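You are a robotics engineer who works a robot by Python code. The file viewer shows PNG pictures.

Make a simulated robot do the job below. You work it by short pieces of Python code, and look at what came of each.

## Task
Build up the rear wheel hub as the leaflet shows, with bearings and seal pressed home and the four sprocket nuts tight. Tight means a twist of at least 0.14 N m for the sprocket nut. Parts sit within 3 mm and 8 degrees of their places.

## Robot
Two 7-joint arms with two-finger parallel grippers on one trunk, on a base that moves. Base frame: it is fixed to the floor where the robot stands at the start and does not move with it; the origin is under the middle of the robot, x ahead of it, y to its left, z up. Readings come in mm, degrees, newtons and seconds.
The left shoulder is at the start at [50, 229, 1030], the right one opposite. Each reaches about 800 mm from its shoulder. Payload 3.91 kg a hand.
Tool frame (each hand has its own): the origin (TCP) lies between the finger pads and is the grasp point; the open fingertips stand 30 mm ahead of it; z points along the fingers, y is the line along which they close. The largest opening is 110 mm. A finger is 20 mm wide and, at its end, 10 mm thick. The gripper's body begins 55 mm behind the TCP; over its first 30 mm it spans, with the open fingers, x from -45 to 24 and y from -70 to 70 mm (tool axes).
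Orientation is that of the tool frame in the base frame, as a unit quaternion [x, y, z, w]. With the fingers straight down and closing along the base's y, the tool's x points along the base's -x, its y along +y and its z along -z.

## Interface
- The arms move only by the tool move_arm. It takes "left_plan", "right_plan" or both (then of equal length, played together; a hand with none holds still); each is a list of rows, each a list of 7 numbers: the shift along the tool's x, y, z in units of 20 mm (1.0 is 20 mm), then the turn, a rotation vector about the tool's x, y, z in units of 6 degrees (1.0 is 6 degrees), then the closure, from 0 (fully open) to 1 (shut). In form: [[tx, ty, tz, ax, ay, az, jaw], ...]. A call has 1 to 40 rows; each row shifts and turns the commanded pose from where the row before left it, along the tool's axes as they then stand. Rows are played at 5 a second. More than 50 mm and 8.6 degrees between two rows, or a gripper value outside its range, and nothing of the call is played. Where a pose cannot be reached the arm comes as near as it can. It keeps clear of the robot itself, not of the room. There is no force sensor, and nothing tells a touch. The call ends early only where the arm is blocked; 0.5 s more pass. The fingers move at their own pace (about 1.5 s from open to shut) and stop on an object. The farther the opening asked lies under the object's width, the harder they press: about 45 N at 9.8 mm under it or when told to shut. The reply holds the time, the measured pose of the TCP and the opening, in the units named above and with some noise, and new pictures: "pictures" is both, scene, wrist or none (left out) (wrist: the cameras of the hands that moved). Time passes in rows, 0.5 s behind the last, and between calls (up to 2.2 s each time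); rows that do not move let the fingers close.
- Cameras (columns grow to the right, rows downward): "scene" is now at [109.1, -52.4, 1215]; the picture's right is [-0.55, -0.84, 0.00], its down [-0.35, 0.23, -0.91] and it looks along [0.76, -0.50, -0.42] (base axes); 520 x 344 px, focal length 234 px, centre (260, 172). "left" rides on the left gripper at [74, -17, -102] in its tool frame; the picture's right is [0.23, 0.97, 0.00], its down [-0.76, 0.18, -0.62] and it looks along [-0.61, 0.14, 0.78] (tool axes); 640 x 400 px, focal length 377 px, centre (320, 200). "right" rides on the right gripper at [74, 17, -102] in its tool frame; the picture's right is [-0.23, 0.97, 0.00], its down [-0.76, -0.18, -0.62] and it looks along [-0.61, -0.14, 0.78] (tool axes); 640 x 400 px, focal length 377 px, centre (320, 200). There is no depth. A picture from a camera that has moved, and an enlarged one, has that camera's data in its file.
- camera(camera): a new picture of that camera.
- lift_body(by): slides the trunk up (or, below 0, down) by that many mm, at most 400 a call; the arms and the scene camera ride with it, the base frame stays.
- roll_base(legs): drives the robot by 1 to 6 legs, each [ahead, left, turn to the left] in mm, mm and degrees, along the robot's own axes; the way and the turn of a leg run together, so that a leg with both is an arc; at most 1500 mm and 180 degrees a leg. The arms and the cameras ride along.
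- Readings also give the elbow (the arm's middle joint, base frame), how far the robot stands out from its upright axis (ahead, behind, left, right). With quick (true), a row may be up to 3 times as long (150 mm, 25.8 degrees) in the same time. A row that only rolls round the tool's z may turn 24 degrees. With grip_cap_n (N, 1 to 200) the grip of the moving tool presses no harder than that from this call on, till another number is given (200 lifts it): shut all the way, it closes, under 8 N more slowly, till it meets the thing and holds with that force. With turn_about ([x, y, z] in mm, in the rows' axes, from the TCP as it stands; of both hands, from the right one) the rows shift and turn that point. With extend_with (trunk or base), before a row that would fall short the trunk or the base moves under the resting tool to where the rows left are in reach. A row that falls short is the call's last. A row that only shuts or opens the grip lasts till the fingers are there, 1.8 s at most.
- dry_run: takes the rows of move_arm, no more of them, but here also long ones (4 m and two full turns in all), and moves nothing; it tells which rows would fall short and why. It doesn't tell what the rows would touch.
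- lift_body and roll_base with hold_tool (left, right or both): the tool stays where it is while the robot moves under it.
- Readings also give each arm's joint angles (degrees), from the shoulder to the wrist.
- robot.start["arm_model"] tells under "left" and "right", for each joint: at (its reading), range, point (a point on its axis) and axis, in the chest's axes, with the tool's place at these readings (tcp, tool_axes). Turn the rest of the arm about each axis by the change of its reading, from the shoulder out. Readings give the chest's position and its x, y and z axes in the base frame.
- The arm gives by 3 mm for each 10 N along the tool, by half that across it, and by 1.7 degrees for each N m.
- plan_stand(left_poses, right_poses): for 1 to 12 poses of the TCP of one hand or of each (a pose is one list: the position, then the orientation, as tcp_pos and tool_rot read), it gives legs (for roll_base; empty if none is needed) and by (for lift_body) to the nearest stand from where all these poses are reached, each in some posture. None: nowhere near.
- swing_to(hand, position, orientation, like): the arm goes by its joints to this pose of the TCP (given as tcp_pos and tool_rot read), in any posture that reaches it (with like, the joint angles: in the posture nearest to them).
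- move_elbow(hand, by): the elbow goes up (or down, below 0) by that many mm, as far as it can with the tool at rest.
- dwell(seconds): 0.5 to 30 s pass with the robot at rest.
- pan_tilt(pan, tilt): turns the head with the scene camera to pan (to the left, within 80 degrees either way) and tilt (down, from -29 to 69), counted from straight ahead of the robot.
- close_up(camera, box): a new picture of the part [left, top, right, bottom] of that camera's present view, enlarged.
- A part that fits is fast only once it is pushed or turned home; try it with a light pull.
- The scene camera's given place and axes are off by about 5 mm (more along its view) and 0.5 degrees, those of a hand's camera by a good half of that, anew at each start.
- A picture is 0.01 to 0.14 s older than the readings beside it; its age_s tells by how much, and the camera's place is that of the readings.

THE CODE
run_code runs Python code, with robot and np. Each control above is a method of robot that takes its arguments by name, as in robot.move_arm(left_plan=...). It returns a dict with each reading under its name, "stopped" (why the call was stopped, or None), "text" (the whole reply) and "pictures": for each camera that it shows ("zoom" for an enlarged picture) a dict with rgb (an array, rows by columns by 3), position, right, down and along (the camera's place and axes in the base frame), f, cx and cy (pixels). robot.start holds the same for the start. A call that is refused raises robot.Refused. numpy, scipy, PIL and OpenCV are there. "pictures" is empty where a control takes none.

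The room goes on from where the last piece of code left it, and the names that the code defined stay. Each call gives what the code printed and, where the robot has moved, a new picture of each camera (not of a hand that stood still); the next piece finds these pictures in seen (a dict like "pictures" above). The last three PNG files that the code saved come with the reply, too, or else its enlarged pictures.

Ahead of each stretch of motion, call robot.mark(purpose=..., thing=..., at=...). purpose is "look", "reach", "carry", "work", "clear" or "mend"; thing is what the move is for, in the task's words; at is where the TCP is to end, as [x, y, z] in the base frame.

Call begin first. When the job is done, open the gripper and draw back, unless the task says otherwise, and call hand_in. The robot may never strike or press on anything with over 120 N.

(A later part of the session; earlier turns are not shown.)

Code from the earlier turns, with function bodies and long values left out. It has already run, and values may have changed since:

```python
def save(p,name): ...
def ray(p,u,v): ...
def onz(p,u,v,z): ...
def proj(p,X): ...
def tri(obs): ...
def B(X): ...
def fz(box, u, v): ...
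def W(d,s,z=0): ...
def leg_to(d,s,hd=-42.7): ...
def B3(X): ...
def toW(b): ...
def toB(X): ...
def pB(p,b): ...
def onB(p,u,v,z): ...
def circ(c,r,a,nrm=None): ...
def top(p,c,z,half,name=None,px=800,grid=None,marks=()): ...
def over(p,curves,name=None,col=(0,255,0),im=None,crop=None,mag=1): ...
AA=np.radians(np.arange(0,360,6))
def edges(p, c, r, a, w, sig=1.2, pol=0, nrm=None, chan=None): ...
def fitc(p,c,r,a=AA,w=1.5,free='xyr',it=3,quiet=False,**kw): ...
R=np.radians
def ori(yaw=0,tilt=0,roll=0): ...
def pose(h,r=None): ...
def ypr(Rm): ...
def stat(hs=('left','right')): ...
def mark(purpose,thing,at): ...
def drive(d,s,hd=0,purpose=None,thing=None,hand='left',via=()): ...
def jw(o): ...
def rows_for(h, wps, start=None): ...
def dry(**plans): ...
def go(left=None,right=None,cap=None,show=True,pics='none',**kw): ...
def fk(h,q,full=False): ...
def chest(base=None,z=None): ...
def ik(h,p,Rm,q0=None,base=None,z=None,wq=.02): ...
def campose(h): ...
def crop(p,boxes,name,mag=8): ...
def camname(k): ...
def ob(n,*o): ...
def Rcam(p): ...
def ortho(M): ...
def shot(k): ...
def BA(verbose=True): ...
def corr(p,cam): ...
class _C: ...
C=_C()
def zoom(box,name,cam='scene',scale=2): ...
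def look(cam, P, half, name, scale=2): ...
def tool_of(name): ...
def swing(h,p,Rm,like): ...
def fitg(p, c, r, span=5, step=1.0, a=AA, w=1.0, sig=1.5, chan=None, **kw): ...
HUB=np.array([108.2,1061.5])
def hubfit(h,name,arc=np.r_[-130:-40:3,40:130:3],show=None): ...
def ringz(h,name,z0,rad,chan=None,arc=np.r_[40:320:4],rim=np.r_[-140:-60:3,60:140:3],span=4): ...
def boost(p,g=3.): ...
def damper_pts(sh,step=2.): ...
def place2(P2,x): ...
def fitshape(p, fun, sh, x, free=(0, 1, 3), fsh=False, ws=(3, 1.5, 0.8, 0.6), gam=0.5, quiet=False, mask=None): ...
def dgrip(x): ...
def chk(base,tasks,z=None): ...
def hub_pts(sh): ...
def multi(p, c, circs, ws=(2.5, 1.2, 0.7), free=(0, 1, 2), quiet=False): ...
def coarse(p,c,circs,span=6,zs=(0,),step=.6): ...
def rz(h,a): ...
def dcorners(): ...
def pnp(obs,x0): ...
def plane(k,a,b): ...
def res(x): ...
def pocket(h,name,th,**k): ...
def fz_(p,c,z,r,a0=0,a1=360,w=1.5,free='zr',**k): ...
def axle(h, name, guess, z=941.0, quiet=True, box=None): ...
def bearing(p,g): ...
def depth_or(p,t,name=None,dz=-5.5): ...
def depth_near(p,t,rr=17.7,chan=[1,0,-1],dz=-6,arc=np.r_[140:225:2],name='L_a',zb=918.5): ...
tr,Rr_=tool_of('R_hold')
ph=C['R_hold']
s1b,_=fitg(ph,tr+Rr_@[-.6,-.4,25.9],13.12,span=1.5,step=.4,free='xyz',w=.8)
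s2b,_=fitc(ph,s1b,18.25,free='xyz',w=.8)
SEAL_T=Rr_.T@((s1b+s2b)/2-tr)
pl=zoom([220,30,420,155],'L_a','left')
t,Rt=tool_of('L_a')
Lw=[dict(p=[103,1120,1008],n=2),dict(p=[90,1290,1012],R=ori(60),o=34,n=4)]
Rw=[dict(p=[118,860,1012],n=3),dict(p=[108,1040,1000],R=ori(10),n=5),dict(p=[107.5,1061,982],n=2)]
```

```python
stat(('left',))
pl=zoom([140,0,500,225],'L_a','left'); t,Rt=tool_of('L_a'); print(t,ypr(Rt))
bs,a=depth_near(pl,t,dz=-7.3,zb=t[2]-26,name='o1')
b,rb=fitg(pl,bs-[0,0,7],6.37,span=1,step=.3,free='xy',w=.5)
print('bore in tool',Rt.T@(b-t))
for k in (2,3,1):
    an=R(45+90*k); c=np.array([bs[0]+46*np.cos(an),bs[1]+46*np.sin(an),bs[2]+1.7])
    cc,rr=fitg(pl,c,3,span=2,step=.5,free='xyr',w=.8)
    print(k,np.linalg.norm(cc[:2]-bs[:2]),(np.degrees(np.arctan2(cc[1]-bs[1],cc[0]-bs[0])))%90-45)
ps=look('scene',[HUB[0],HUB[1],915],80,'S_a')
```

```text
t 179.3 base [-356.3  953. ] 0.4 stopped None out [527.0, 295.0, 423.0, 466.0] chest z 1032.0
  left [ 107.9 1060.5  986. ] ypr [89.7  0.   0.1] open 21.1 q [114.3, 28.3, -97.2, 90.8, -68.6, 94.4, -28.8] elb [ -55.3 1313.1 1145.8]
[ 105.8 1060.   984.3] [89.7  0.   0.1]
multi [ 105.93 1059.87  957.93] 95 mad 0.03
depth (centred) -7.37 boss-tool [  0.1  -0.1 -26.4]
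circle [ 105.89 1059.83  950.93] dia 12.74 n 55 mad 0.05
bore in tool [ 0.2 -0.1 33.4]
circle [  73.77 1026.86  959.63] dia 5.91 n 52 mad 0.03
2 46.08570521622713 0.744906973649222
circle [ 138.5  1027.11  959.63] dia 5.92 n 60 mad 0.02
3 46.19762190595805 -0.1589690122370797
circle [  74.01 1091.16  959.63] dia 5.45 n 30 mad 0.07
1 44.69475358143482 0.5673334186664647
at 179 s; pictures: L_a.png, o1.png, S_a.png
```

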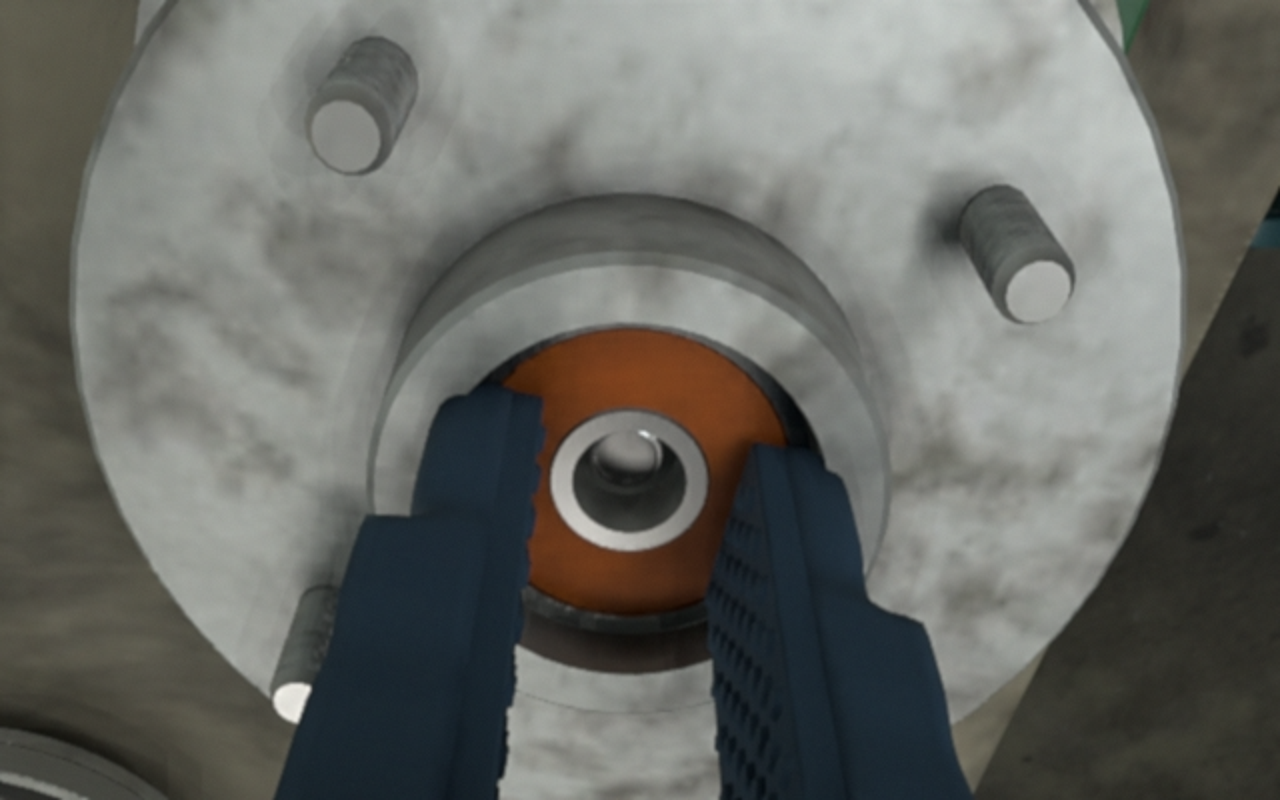

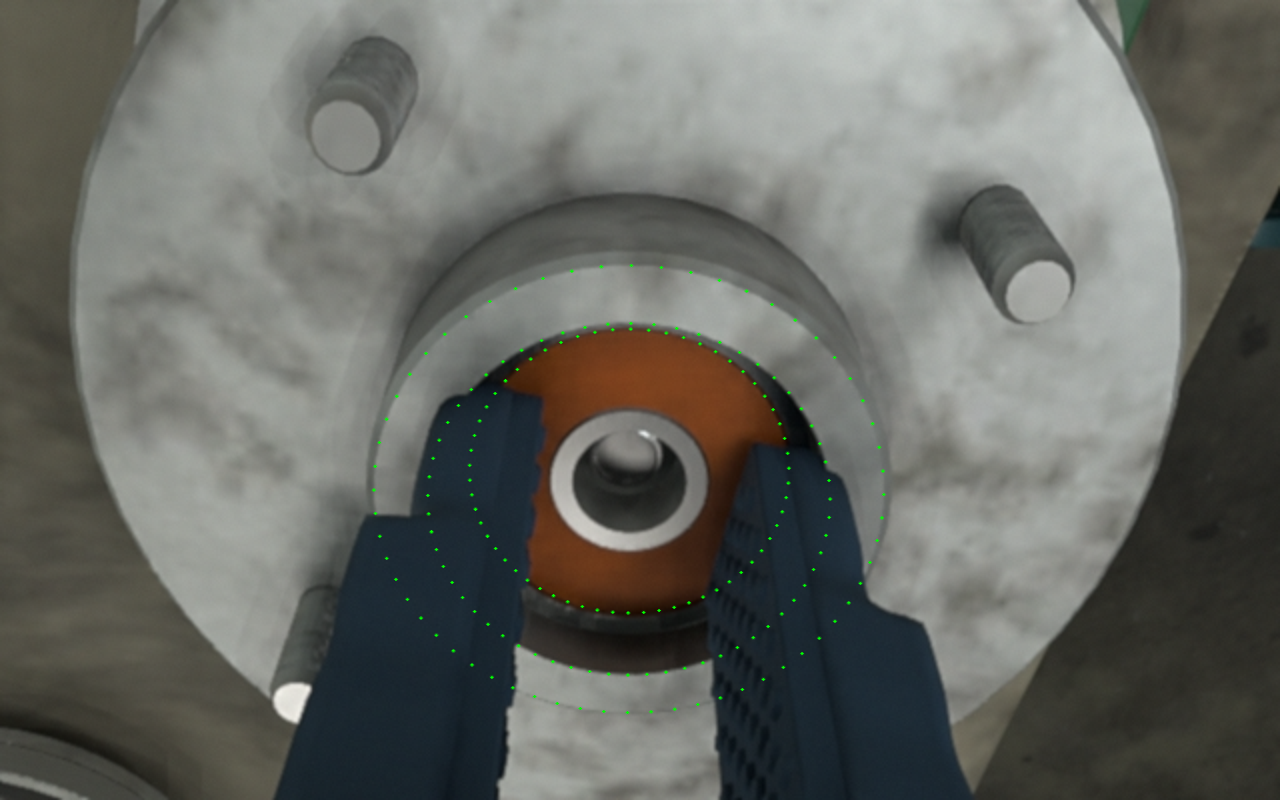

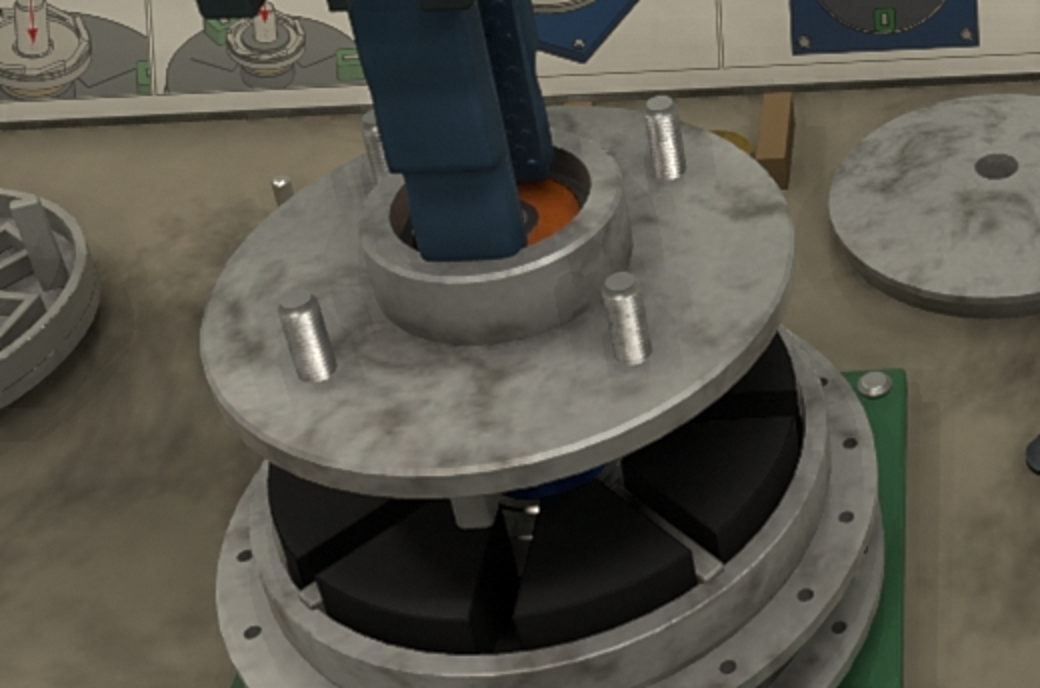

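```python
mark('mend','sprocket carrier',[HUB[0],HUB[1],946])
go(left=[dict(d=[0,0,-20],n=4),dict(d=[0,0,-8],n=3)])
pl=zoom([140,0,500,225],'L_a','left'); t,Rt=tool_of('L_a'); print(t,ypr(Rt))
bs,a=depth_near(pl,t,dz=-7.3,zb=t[2]-26,name='L_a')
ps=look('scene',[HUB[0]-30,HUB[1],895],50,'S_a')
```

```text
t 180.9 base [-356.2  953. ] 0.4 stopped None out [527.0, 295.0, 427.0, 467.0] chest z 1032.2
  left [ 108.4 1061.1  957.1] ypr [89.7  0.   0.1] open 21.0 q [111.7, 29.1, -98.4, 93.2, -71.0, 91.4, -27.8] elb [ -47.4 1316.3 1133. ]
   reading - aim [ 2.2  1.3 -2.4]
[ 104.9 1061.1  956.2] [89.7 -0.1  0. ]
multi [ 105.03 1060.91  929.96] 96 mad 0.03
depth (centred) -7.5 boss-tool [  0.1  -0.2 -26.3]
at 181 s; pictures: scene, left, L_a.png, S_a.png
```

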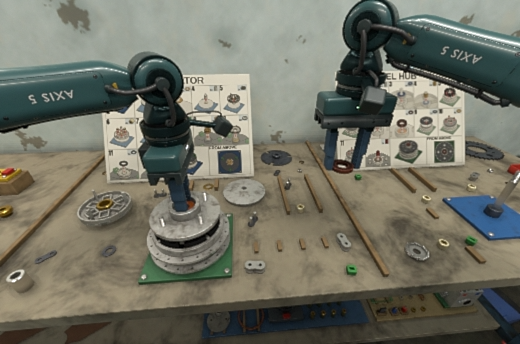

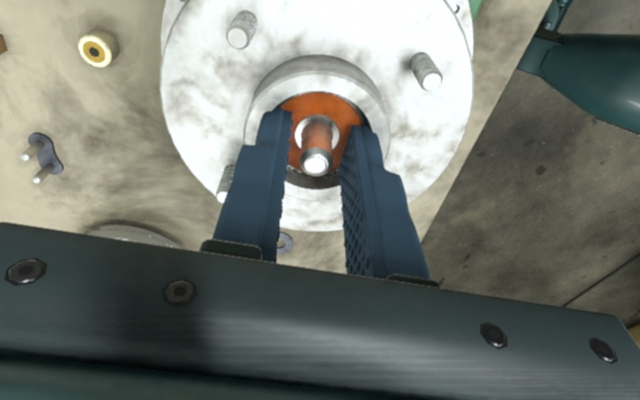

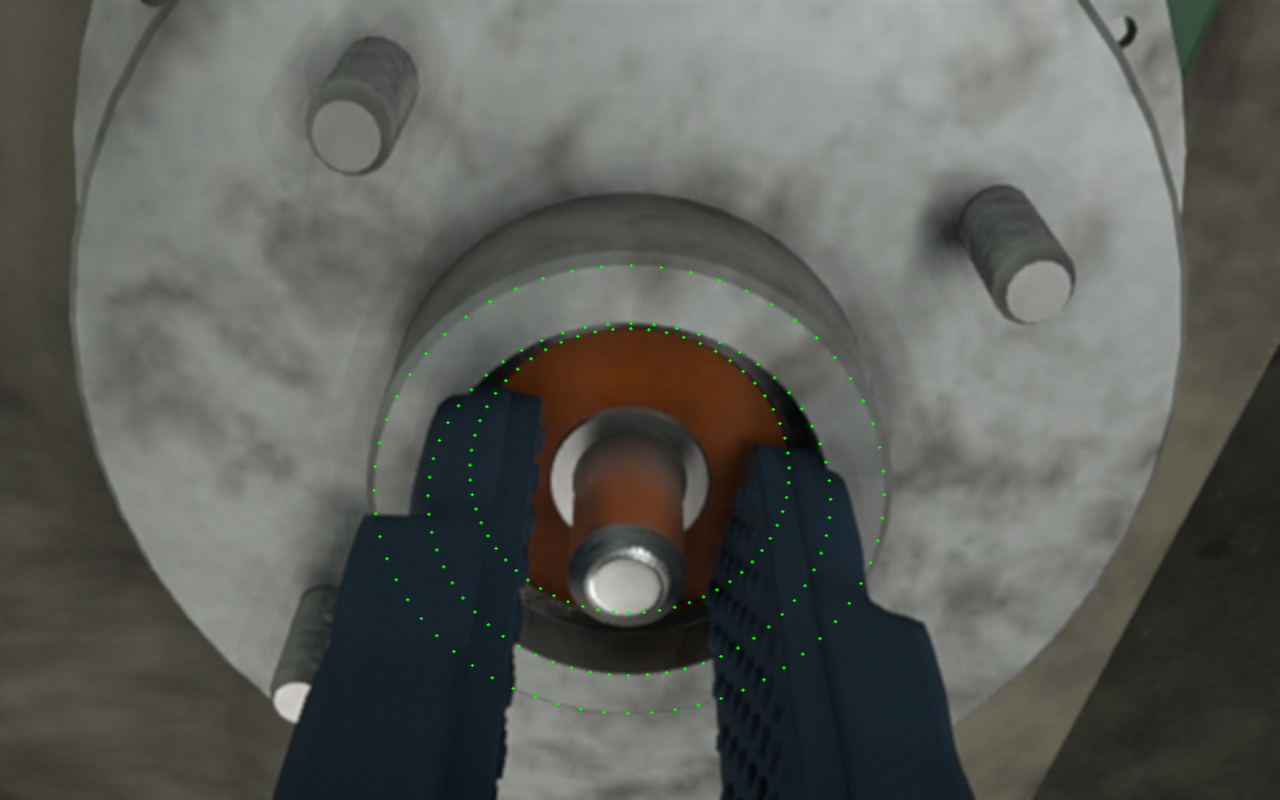

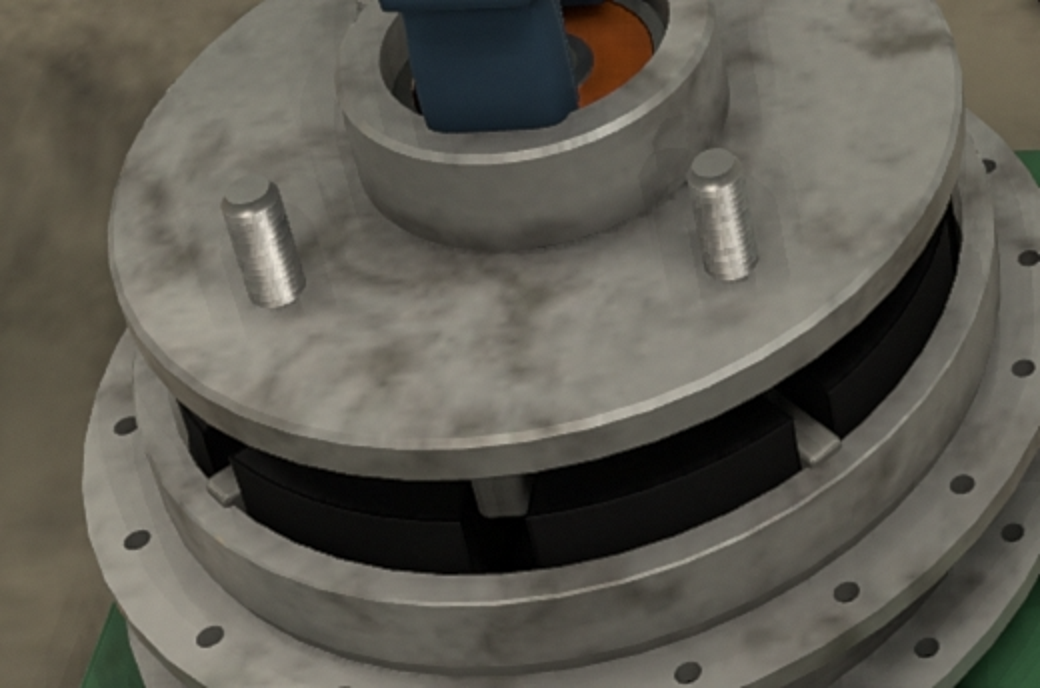

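```python
go(left=[dict(d=[0,0,-12.5],n=4)])
pl=zoom([140,0,500,225],'L_a','left'); t,Rt=tool_of('L_a'); print(t,ypr(Rt))
bs,a=depth_near(pl,t,dz=-7.3,zb=t[2]-26,name='L_a')
ax,_=fitc(pl,[bs[0],bs[1],bs[2]+22.5],6,a=R(np.r_[235:325:4]),free='z',w=2); print('axle ring above boss top',ax[2]-bs[2],'(was 22.6)')
ps=look('scene',[HUB[0]-30,HUB[1],895],55,'S_a')
```

```text
t 182.1 base [-356.3  953. ] 0.4 stopped None out [527.0, 295.0, 427.0, 466.0] chest z 1032.2
  left [ 107.8 1060.7  947.2] ypr [89.7  0.   0.1] open 21.1 q [110.7, 29.1, -98.8, 93.7, -71.9, 90.5, -27.5] elb [ -47.6 1319.  1128.9]
   reading - aim [1.6 0.9 0.2]
[ 105.2 1061.3  944.8] [89.7  0.1  0.1]
multi [ 105.26 1061.16  918.41] 95 mad 0.03
depth (centred) -7.43 boss-tool [  0.   -0.1 -26.3]
circle [ 105.26 1061.16  941.85] dia 12.00 n 23 mad 0.07
axle ring above boss top 23.43544000637405 (was 22.6)
at 182 s; pictures: scene, left, L_a.png, S_a.png
```

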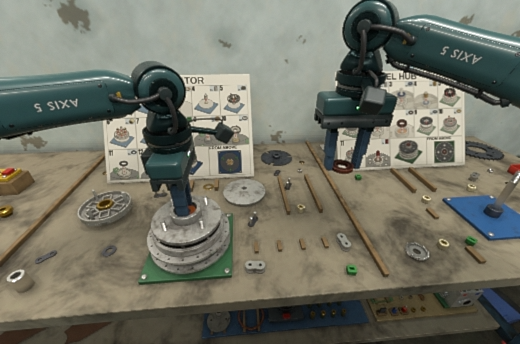

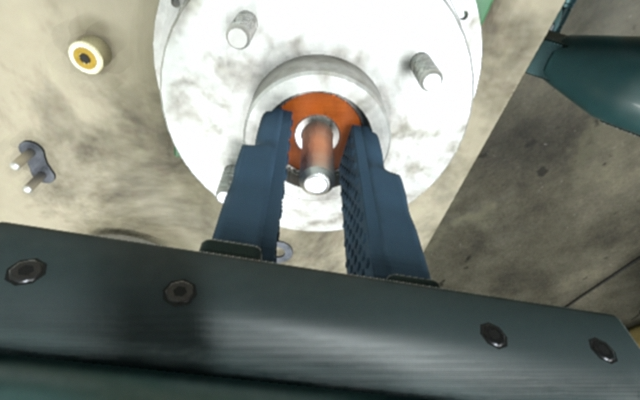

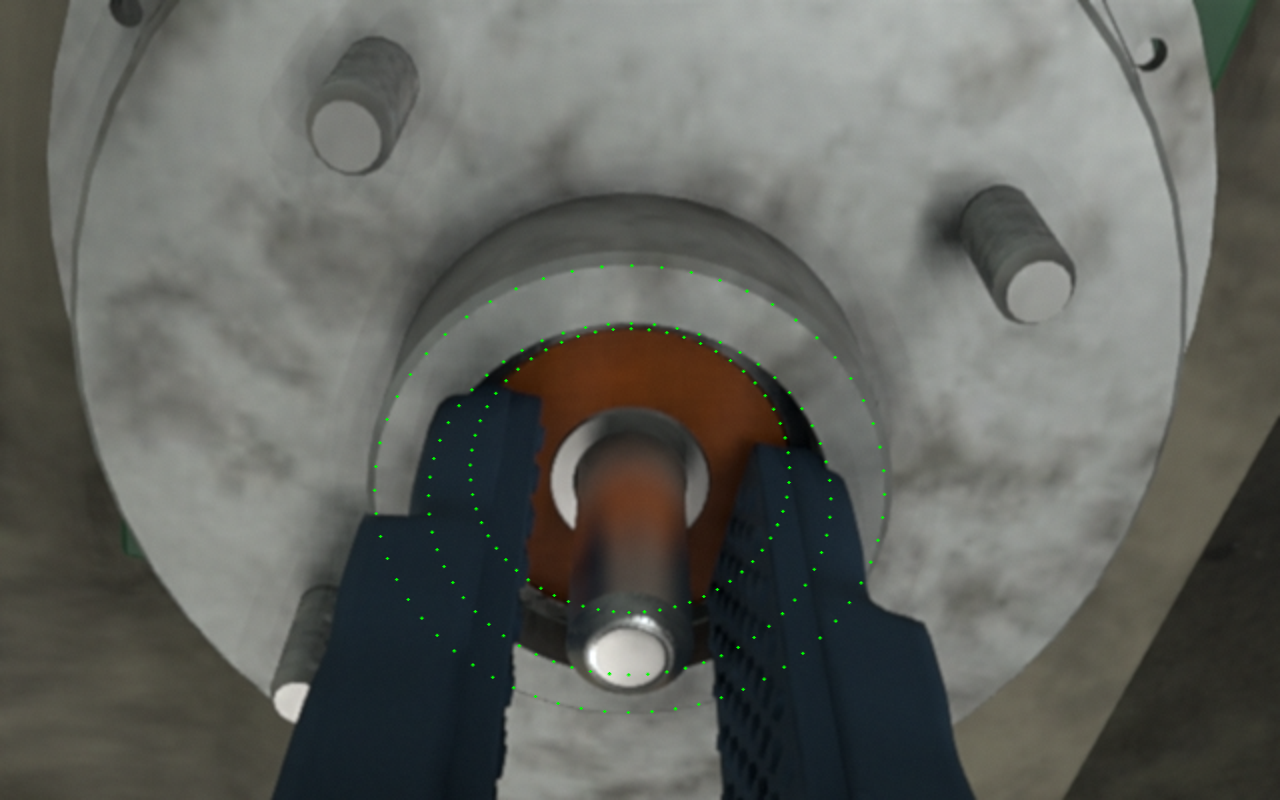

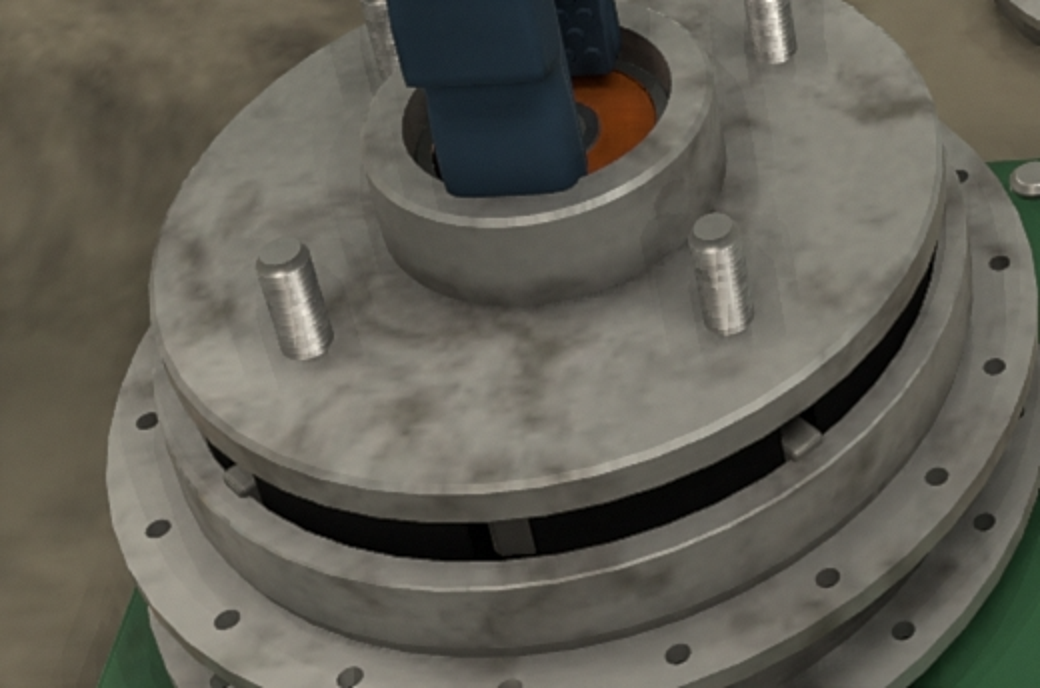

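```python
mark('clear','orange bearing',[90,1290,1012])
go(left=[dict(o=15,n=2),dict(d=[0,0,14],n=2)],show=False)
pl=zoom([140,0,500,225],'L_a','left'); t,Rt=tool_of('L_a'); print(t,ypr(Rt))
bs,a=depth_near(pl,t,dz=-7.3,zb=918.5,name='L_a')
```

```text
[ 103.3 1059.8  960. ] [89.7  0.1  0.1]
multi [ 104.7  1060.29  920.63] 98 mad 0.03
depth (centred) -7.52 boss-tool [  1.4   0.5 -39.4]
at 184 s; pictures: scene, left, L_a.png
```

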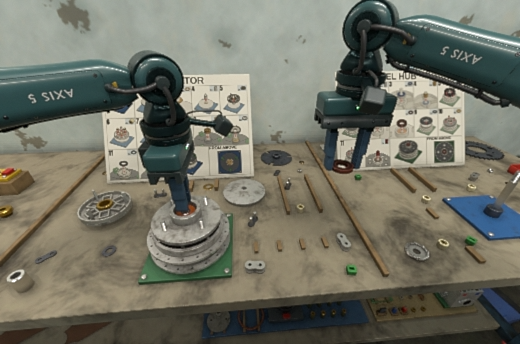

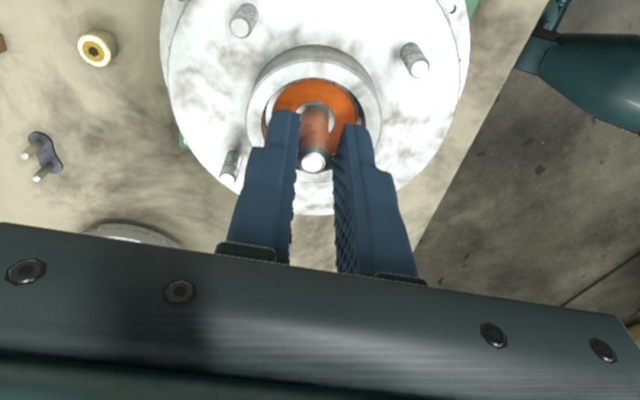

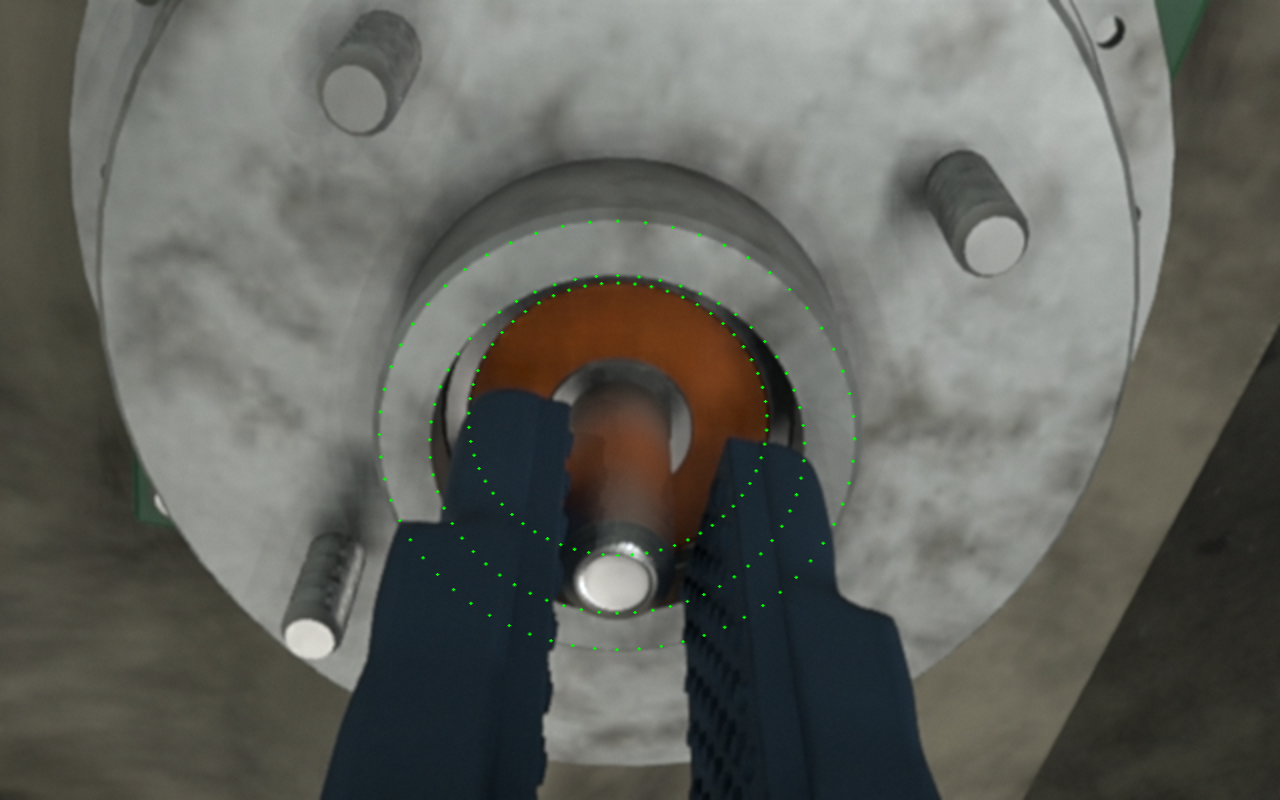

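```python
mark('carry','seal',[HUB[0],HUB[1],950])
Lw=[dict(d=[0,0,36],o=30,n=1),dict(p=[103,1120,1010],n=2),dict(p=[90,1290,1012],R=ori(60),o=34,n=4)]
Rw=[dict(p=[121,800,1015],n=2),dict(p=[118,870,1012],n=2),dict(p=[108,1040,1000],R=ori(10),n=5),dict(p=[107.5,1061,982],n=2)]
go(left=Lw,right=Rw)
pr=zoom([190,10,450,172],'R_a','right'); t,Rt=tool_of('R_a'); print(t,ypr(Rt))
```

```text
t 186.2 base [-356.2  953. ] 0.4 stopped None out [511.0, 295.0, 551.0, 295.0] chest z 1034.3
  left [  88.5 1289.  1009.1] ypr [60.2 -0.2 -0.3] open 34.3 q [116.3, 60.1, -95.0, 94.6, -75.1, 106.3, -84.1] elb [-154.5 1441.7 1110.4]
  right [ 107.2 1061.5  983.1] ypr [9.9 0.2 0.2] open 40.2 q [107.9, -8.2, -89.1, 59.5, -73.8, 97.4, -120.6] elb [ -18.8  787.9 1127.9]
   reading - aim [-1.5 -1.  -2.9]
   reading - aim [-0.3  0.5  1.1]
[ 107.2 1062.   981.7] [ 9.8  0.  -0.1]
at 186 s; pictures: scene, right, left, R_a.png
```

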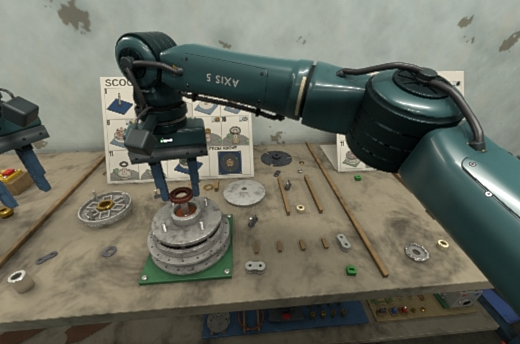

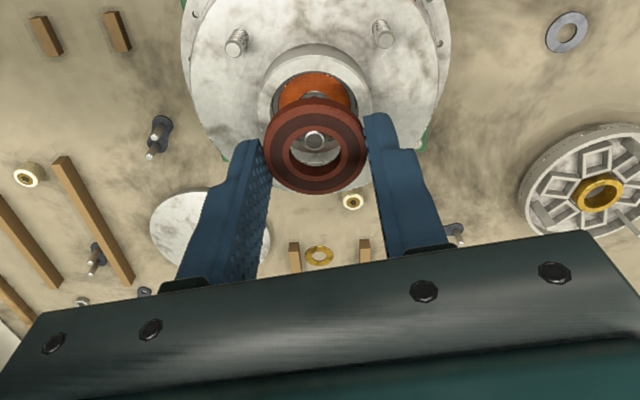

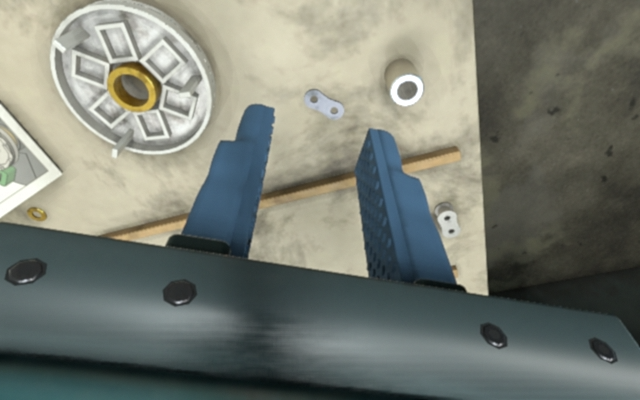

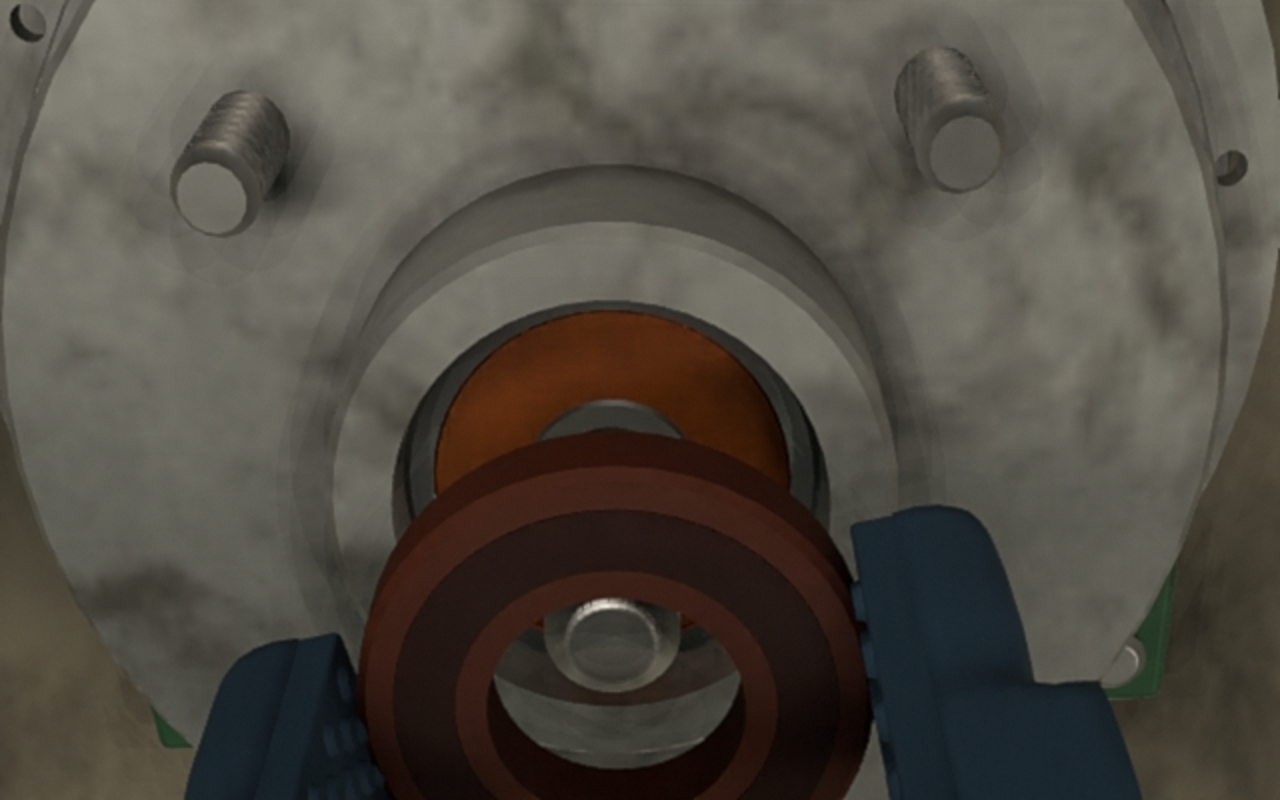

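```python
def sealfit(p,t,Rt,g=None):
    g=t+Rt@SEAL_T if g is None else g
    o=toB(p['position']); az=np.degrees(np.arctan2(t[1]-o[1],t[0]-o[0])); arc=az+np.r_[40:321:3]
    c=coarse(p,g,[(13.12,0,arc,None),(18.25,0,arc,None)],span=1.5,zs=(-1,0,1),step=.3)
    return multi(p,c,[(13.12,0,arc,None),(18.25,0,arc,None)],ws=(.7,.4))
def bossfit(p,t,zb=918.5,span=3):
    o=toB(p['position']); az=np.degrees(np.arctan2(t[1]-o[1],t[0]-o[0]))
    cs=[(21.4,0,az+np.r_[105:256:3],None),(27.05,0,az+np.r_[105:256:3],None),(27.95,-.9,az+np.r_[115:246:3],None)]
    bs=coarse(p,[t[0],t[1],zb],cs,span=span,zs=(-1.5,0,1.5),step=.3)
    return multi(p,bs,cs[:2],ws=(.45,.3))
se=sealfit(pr,t,Rt); bs=bossfit(pr,t); print('boss-seal',bs-se,Rt.T@(se-t))
over(pr,[circ(se,13.12,AA),circ(se,18.25,AA),circ(bs,21.4,AA),circ(bs,27.05,AA),circ(bs+[0,0,23],6,AA)],'o1')
```

```text
multi [ 107.89 1061.75  955.97] 162 mad 0.02
multi [ 108.55 1060.9   918.44] 97 mad 0.02
boss-seal [  0.7  -0.9 -37.5] [-0.6 -0.3 25.8]
at 186 s; pictures: o1.png
```

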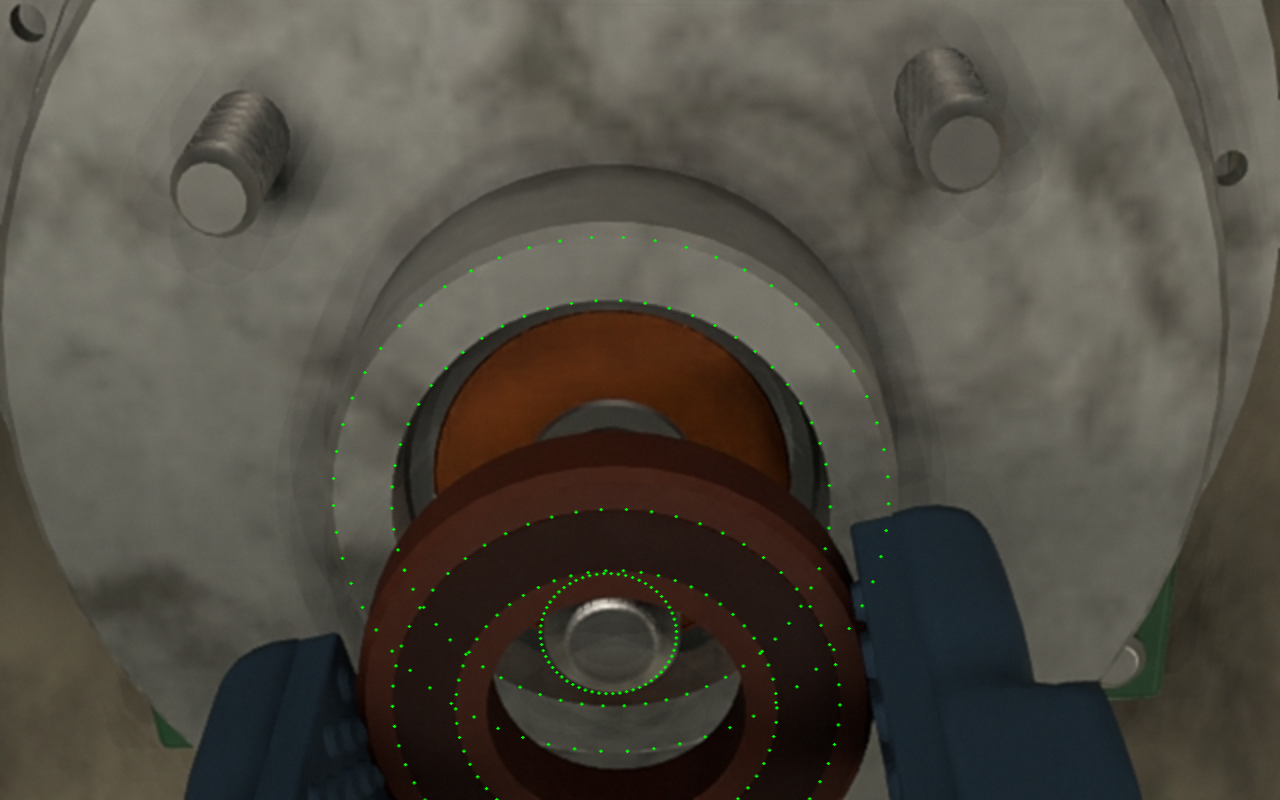

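```python
go(right=[dict(d=[.7,-.9,-28.5],n=3)])
pr=zoom([215,60,425,191],'R_a','right'); t,Rt=tool_of('R_a'); print(t,ypr(Rt))
se=sealfit(pr,t,Rt); bs=bossfit(pr,t,zb=se[2]-9,span=2); print('boss-seal',bs-se,Rt.T@(se-t))
over(pr,[circ(se,13.12,AA),circ(se,18.25,AA),circ(bs,21.4,AA),circ(bs,27.05,AA),circ(se-[0,0,6.2],21,AA[18:44])],'R_a')
```

```text
t 187.1 base [-356.2  953. ] 0.4 stopped None out [512.0, 295.0, 551.0, 295.0] chest z 1034.3
  right [ 107.5 1059.6  953.5] ypr [9.9 0.1 0.1] open 40.2 q [105.2, -7.0, -90.6, 62.4, -75.5, 94.7, -119.5] elb [ -12.8  785.5 1113.6]
   reading - aim [-0.7 -0.5  0. ]
[ 108.  1059.2  953.5] [ 9.9  0.  -0.1]
multi [ 108.67 1058.86  927.67] 188 mad 0.02
multi [ 108.65 1060.65  919.1 ] 75 mad 0.02
boss-seal [-0.   1.8 -8.6] [-0.6 -0.4 25.8]
at 187 s; pictures: scene, right, R_a.png
```

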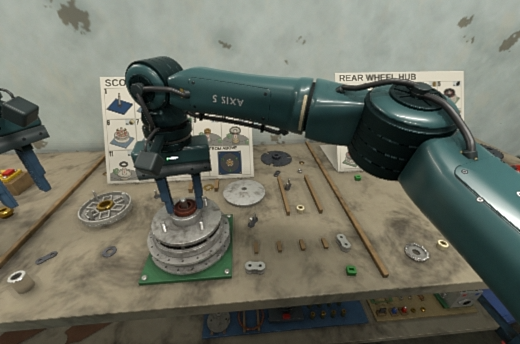

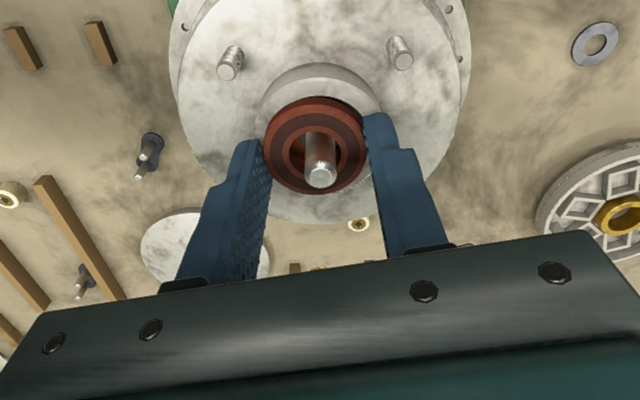

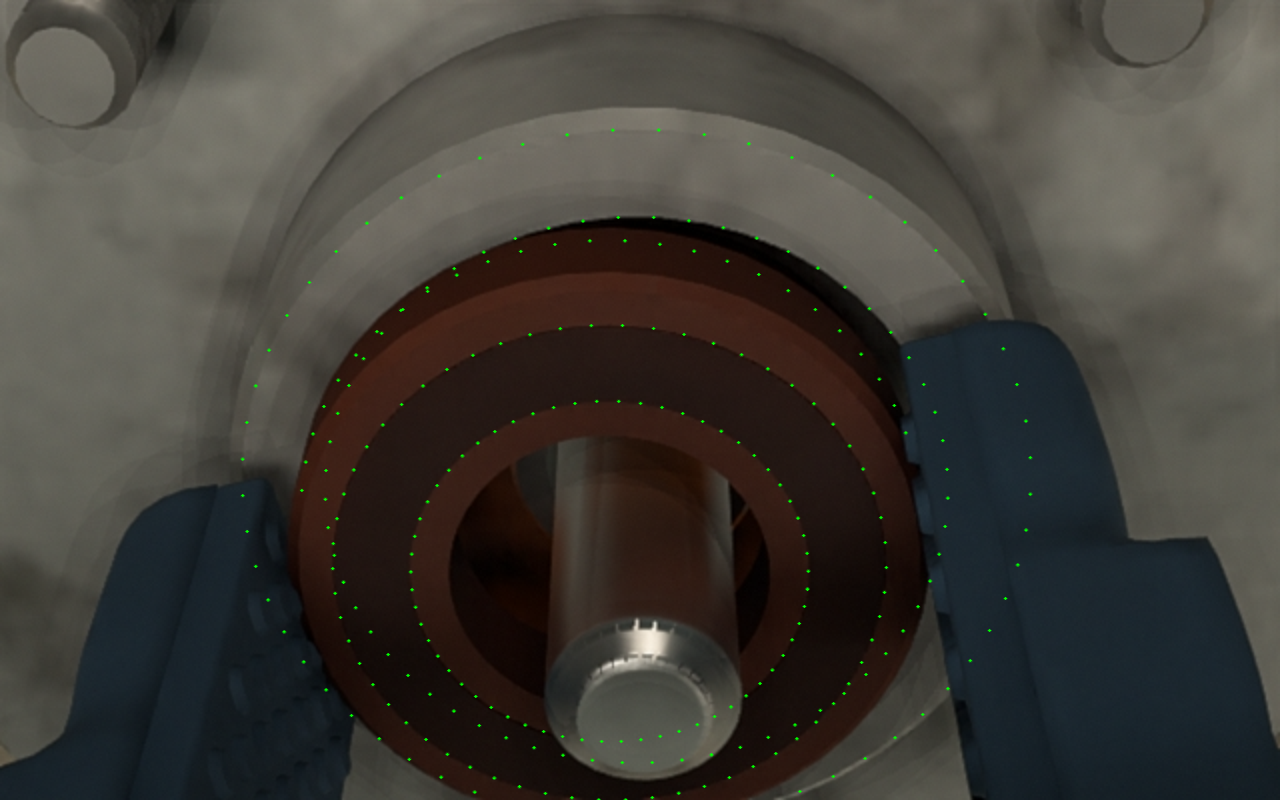

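```python
go(right=[dict(d=[0,1.8,-.3],n=1)])
pr=zoom([215,60,425,191],'R_a','right'); t,Rt=tool_of('R_a'); print(t,ypr(Rt))
se=sealfit(pr,t,Rt); bs=bossfit(pr,t,zb=se[2]-8.3,span=2); print('boss-seal',bs-se,Rt.T@(se-t))
ax=axle('right','R_a',bs,z=bs[2]+23,quiet=False); axz,_=fitc(pr,ax,6,free='xyz',w=.4); print(ax-se,axz-se)
over(pr,[circ(se,13.12,AA),circ(se,18.25,AA),circ(bs,21.4,AA),circ(bs,27.05,AA),circ(ax,6,AA)],'R_a')
ps=look('scene',[HUB[0],HUB[1],920],33,'S_a')
```

```text
t 187.8 base [-356.2  953. ] 0.4 stopped None out [513.0, 295.0, 551.0, 295.0] chest z 1034.3
  right [ 107.7 1059.7  954.5] ypr [9.9 0.1 0.1] open 40.2 q [105.2, -7.3, -90.6, 62.0, -75.4, 94.7, -119.6] elb [ -12.   783.7 1112.9]
   reading - aim [-0.5 -2.2  1.3]
[ 109.2 1060.1  952.7] [ 9.9  0.1 -0. ]
multi [ 109.98 1059.78  926.9 ] 188 mad 0.02
multi [ 109.52 1060.16  918.6 ] 93 mad 0.02
boss-seal [-0.5  0.4 -8.3] [-0.6 -0.4 25.8]
circle [ 109.31 1060.54  941.6 ] dia 12.00 n 58 mad 0.02
circle [ 108.54 1060.58  942.64] dia 12.00 n 55 mad 0.01
[-0.7  0.8 14.7] [-1.4  0.8 15.7]
at 188 s; pictures: scene, R_a.png, S_a.png
```

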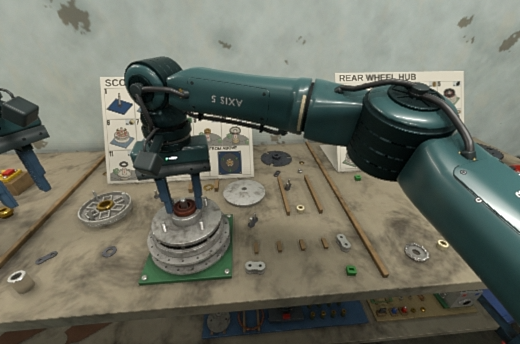

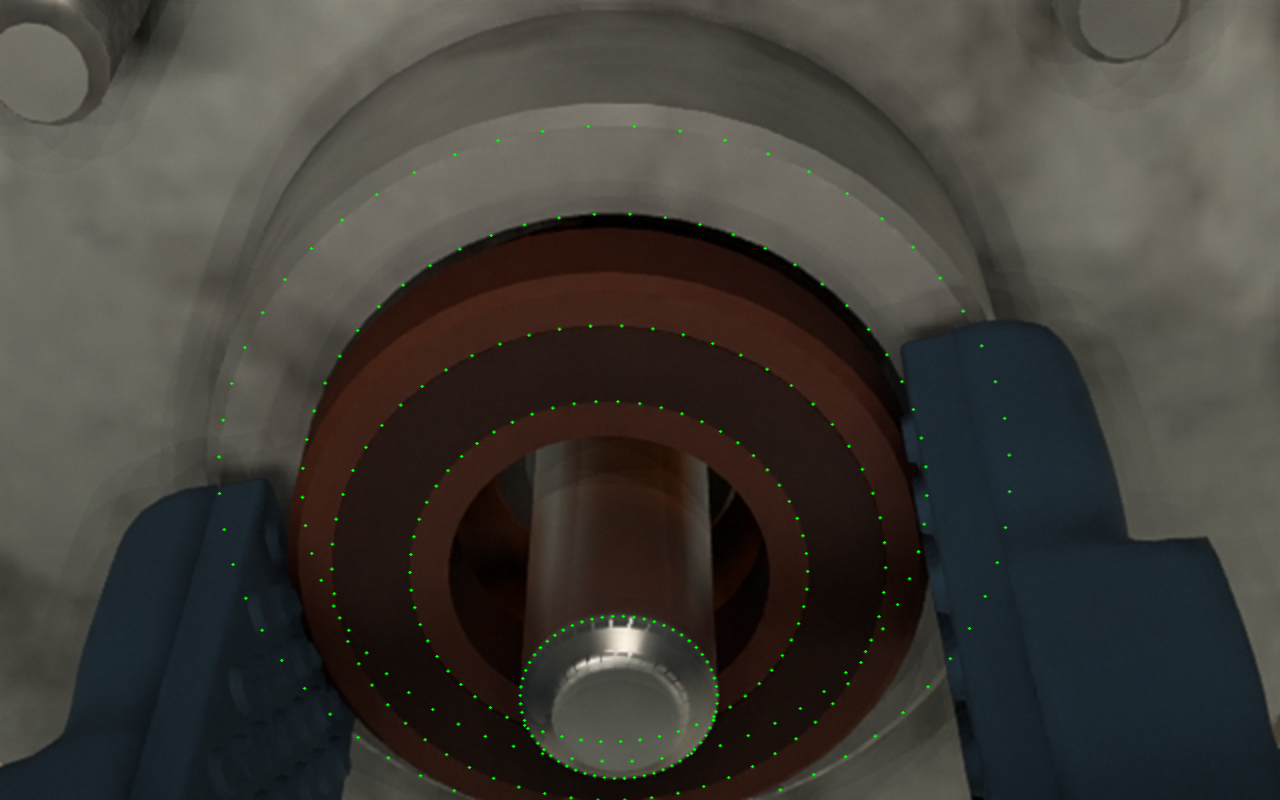

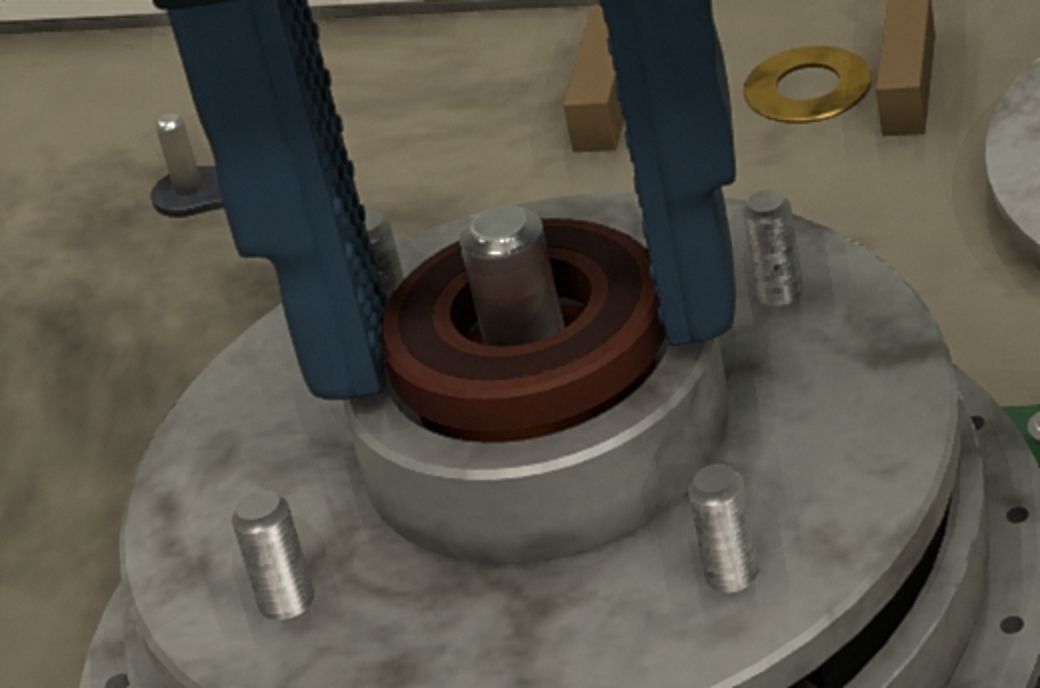

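```python
go(right=[dict(d=[-.4,.4,-.4],n=1),dict(d=[0,0,-3.6],n=2)])
pr=zoom([215,60,425,191],'R_a','right'); t,Rt=tool_of('R_a'); print(t,ypr(Rt))
se=sealfit(pr,t,Rt)
az=np.degrees(np.arctan2(t[1]-toB(pr['position'])[1],t[0]-toB(pr['position'])[0]))
bs=multi(pr,coarse(pr,se-[0,0,4.4],[(27.95,-.9,az+np.r_[115:246:3],None),(27.05,0,az+np.r_[105:256:3],None)],span=1.5,zs=(-1,0,1),step=.3),[(27.05,0,az+np.r_[105:256:3],None),(27.95,-.9,az+np.r_[115:246:3],None)],ws=(.45,.3)); print('boss-seal',bs-se,Rt.T@(se-t))
over(pr,[circ(se,13.12,AA),circ(se,18.25,AA),circ(bs,21.4,AA),circ(bs,27.05,AA)],'R_a')
ps=look('scene',[HUB[0],HUB[1],920],33,'S_a')
```

```text
t 188.5 base [-356.2  953. ] 0.4 stopped None out [511.0, 295.0, 551.0, 295.0] chest z 1034.5
  right [ 107.1 1059.3  952.3] ypr [9.8 0.2 0.3] open 40.2 q [105.0, -7.2, -90.7, 62.4, -75.6, 94.4, -119.3] elb [  -9.8  784.1 1114.8]
   reading - aim [-0.7 -3.   3.1]
[ 107.5 1061.7  951.5] [9.9 0.1 0.1]
multi [ 108.31 1061.52  925.64] 188 mad 0.03
multi [ 108.68 1061.19  919.05] 86 mad 0.06
boss-seal [ 0.4 -0.3 -6.6] [-0.7 -0.4 25.9]
at 189 s; pictures: scene, R_a.png, S_a.png
```

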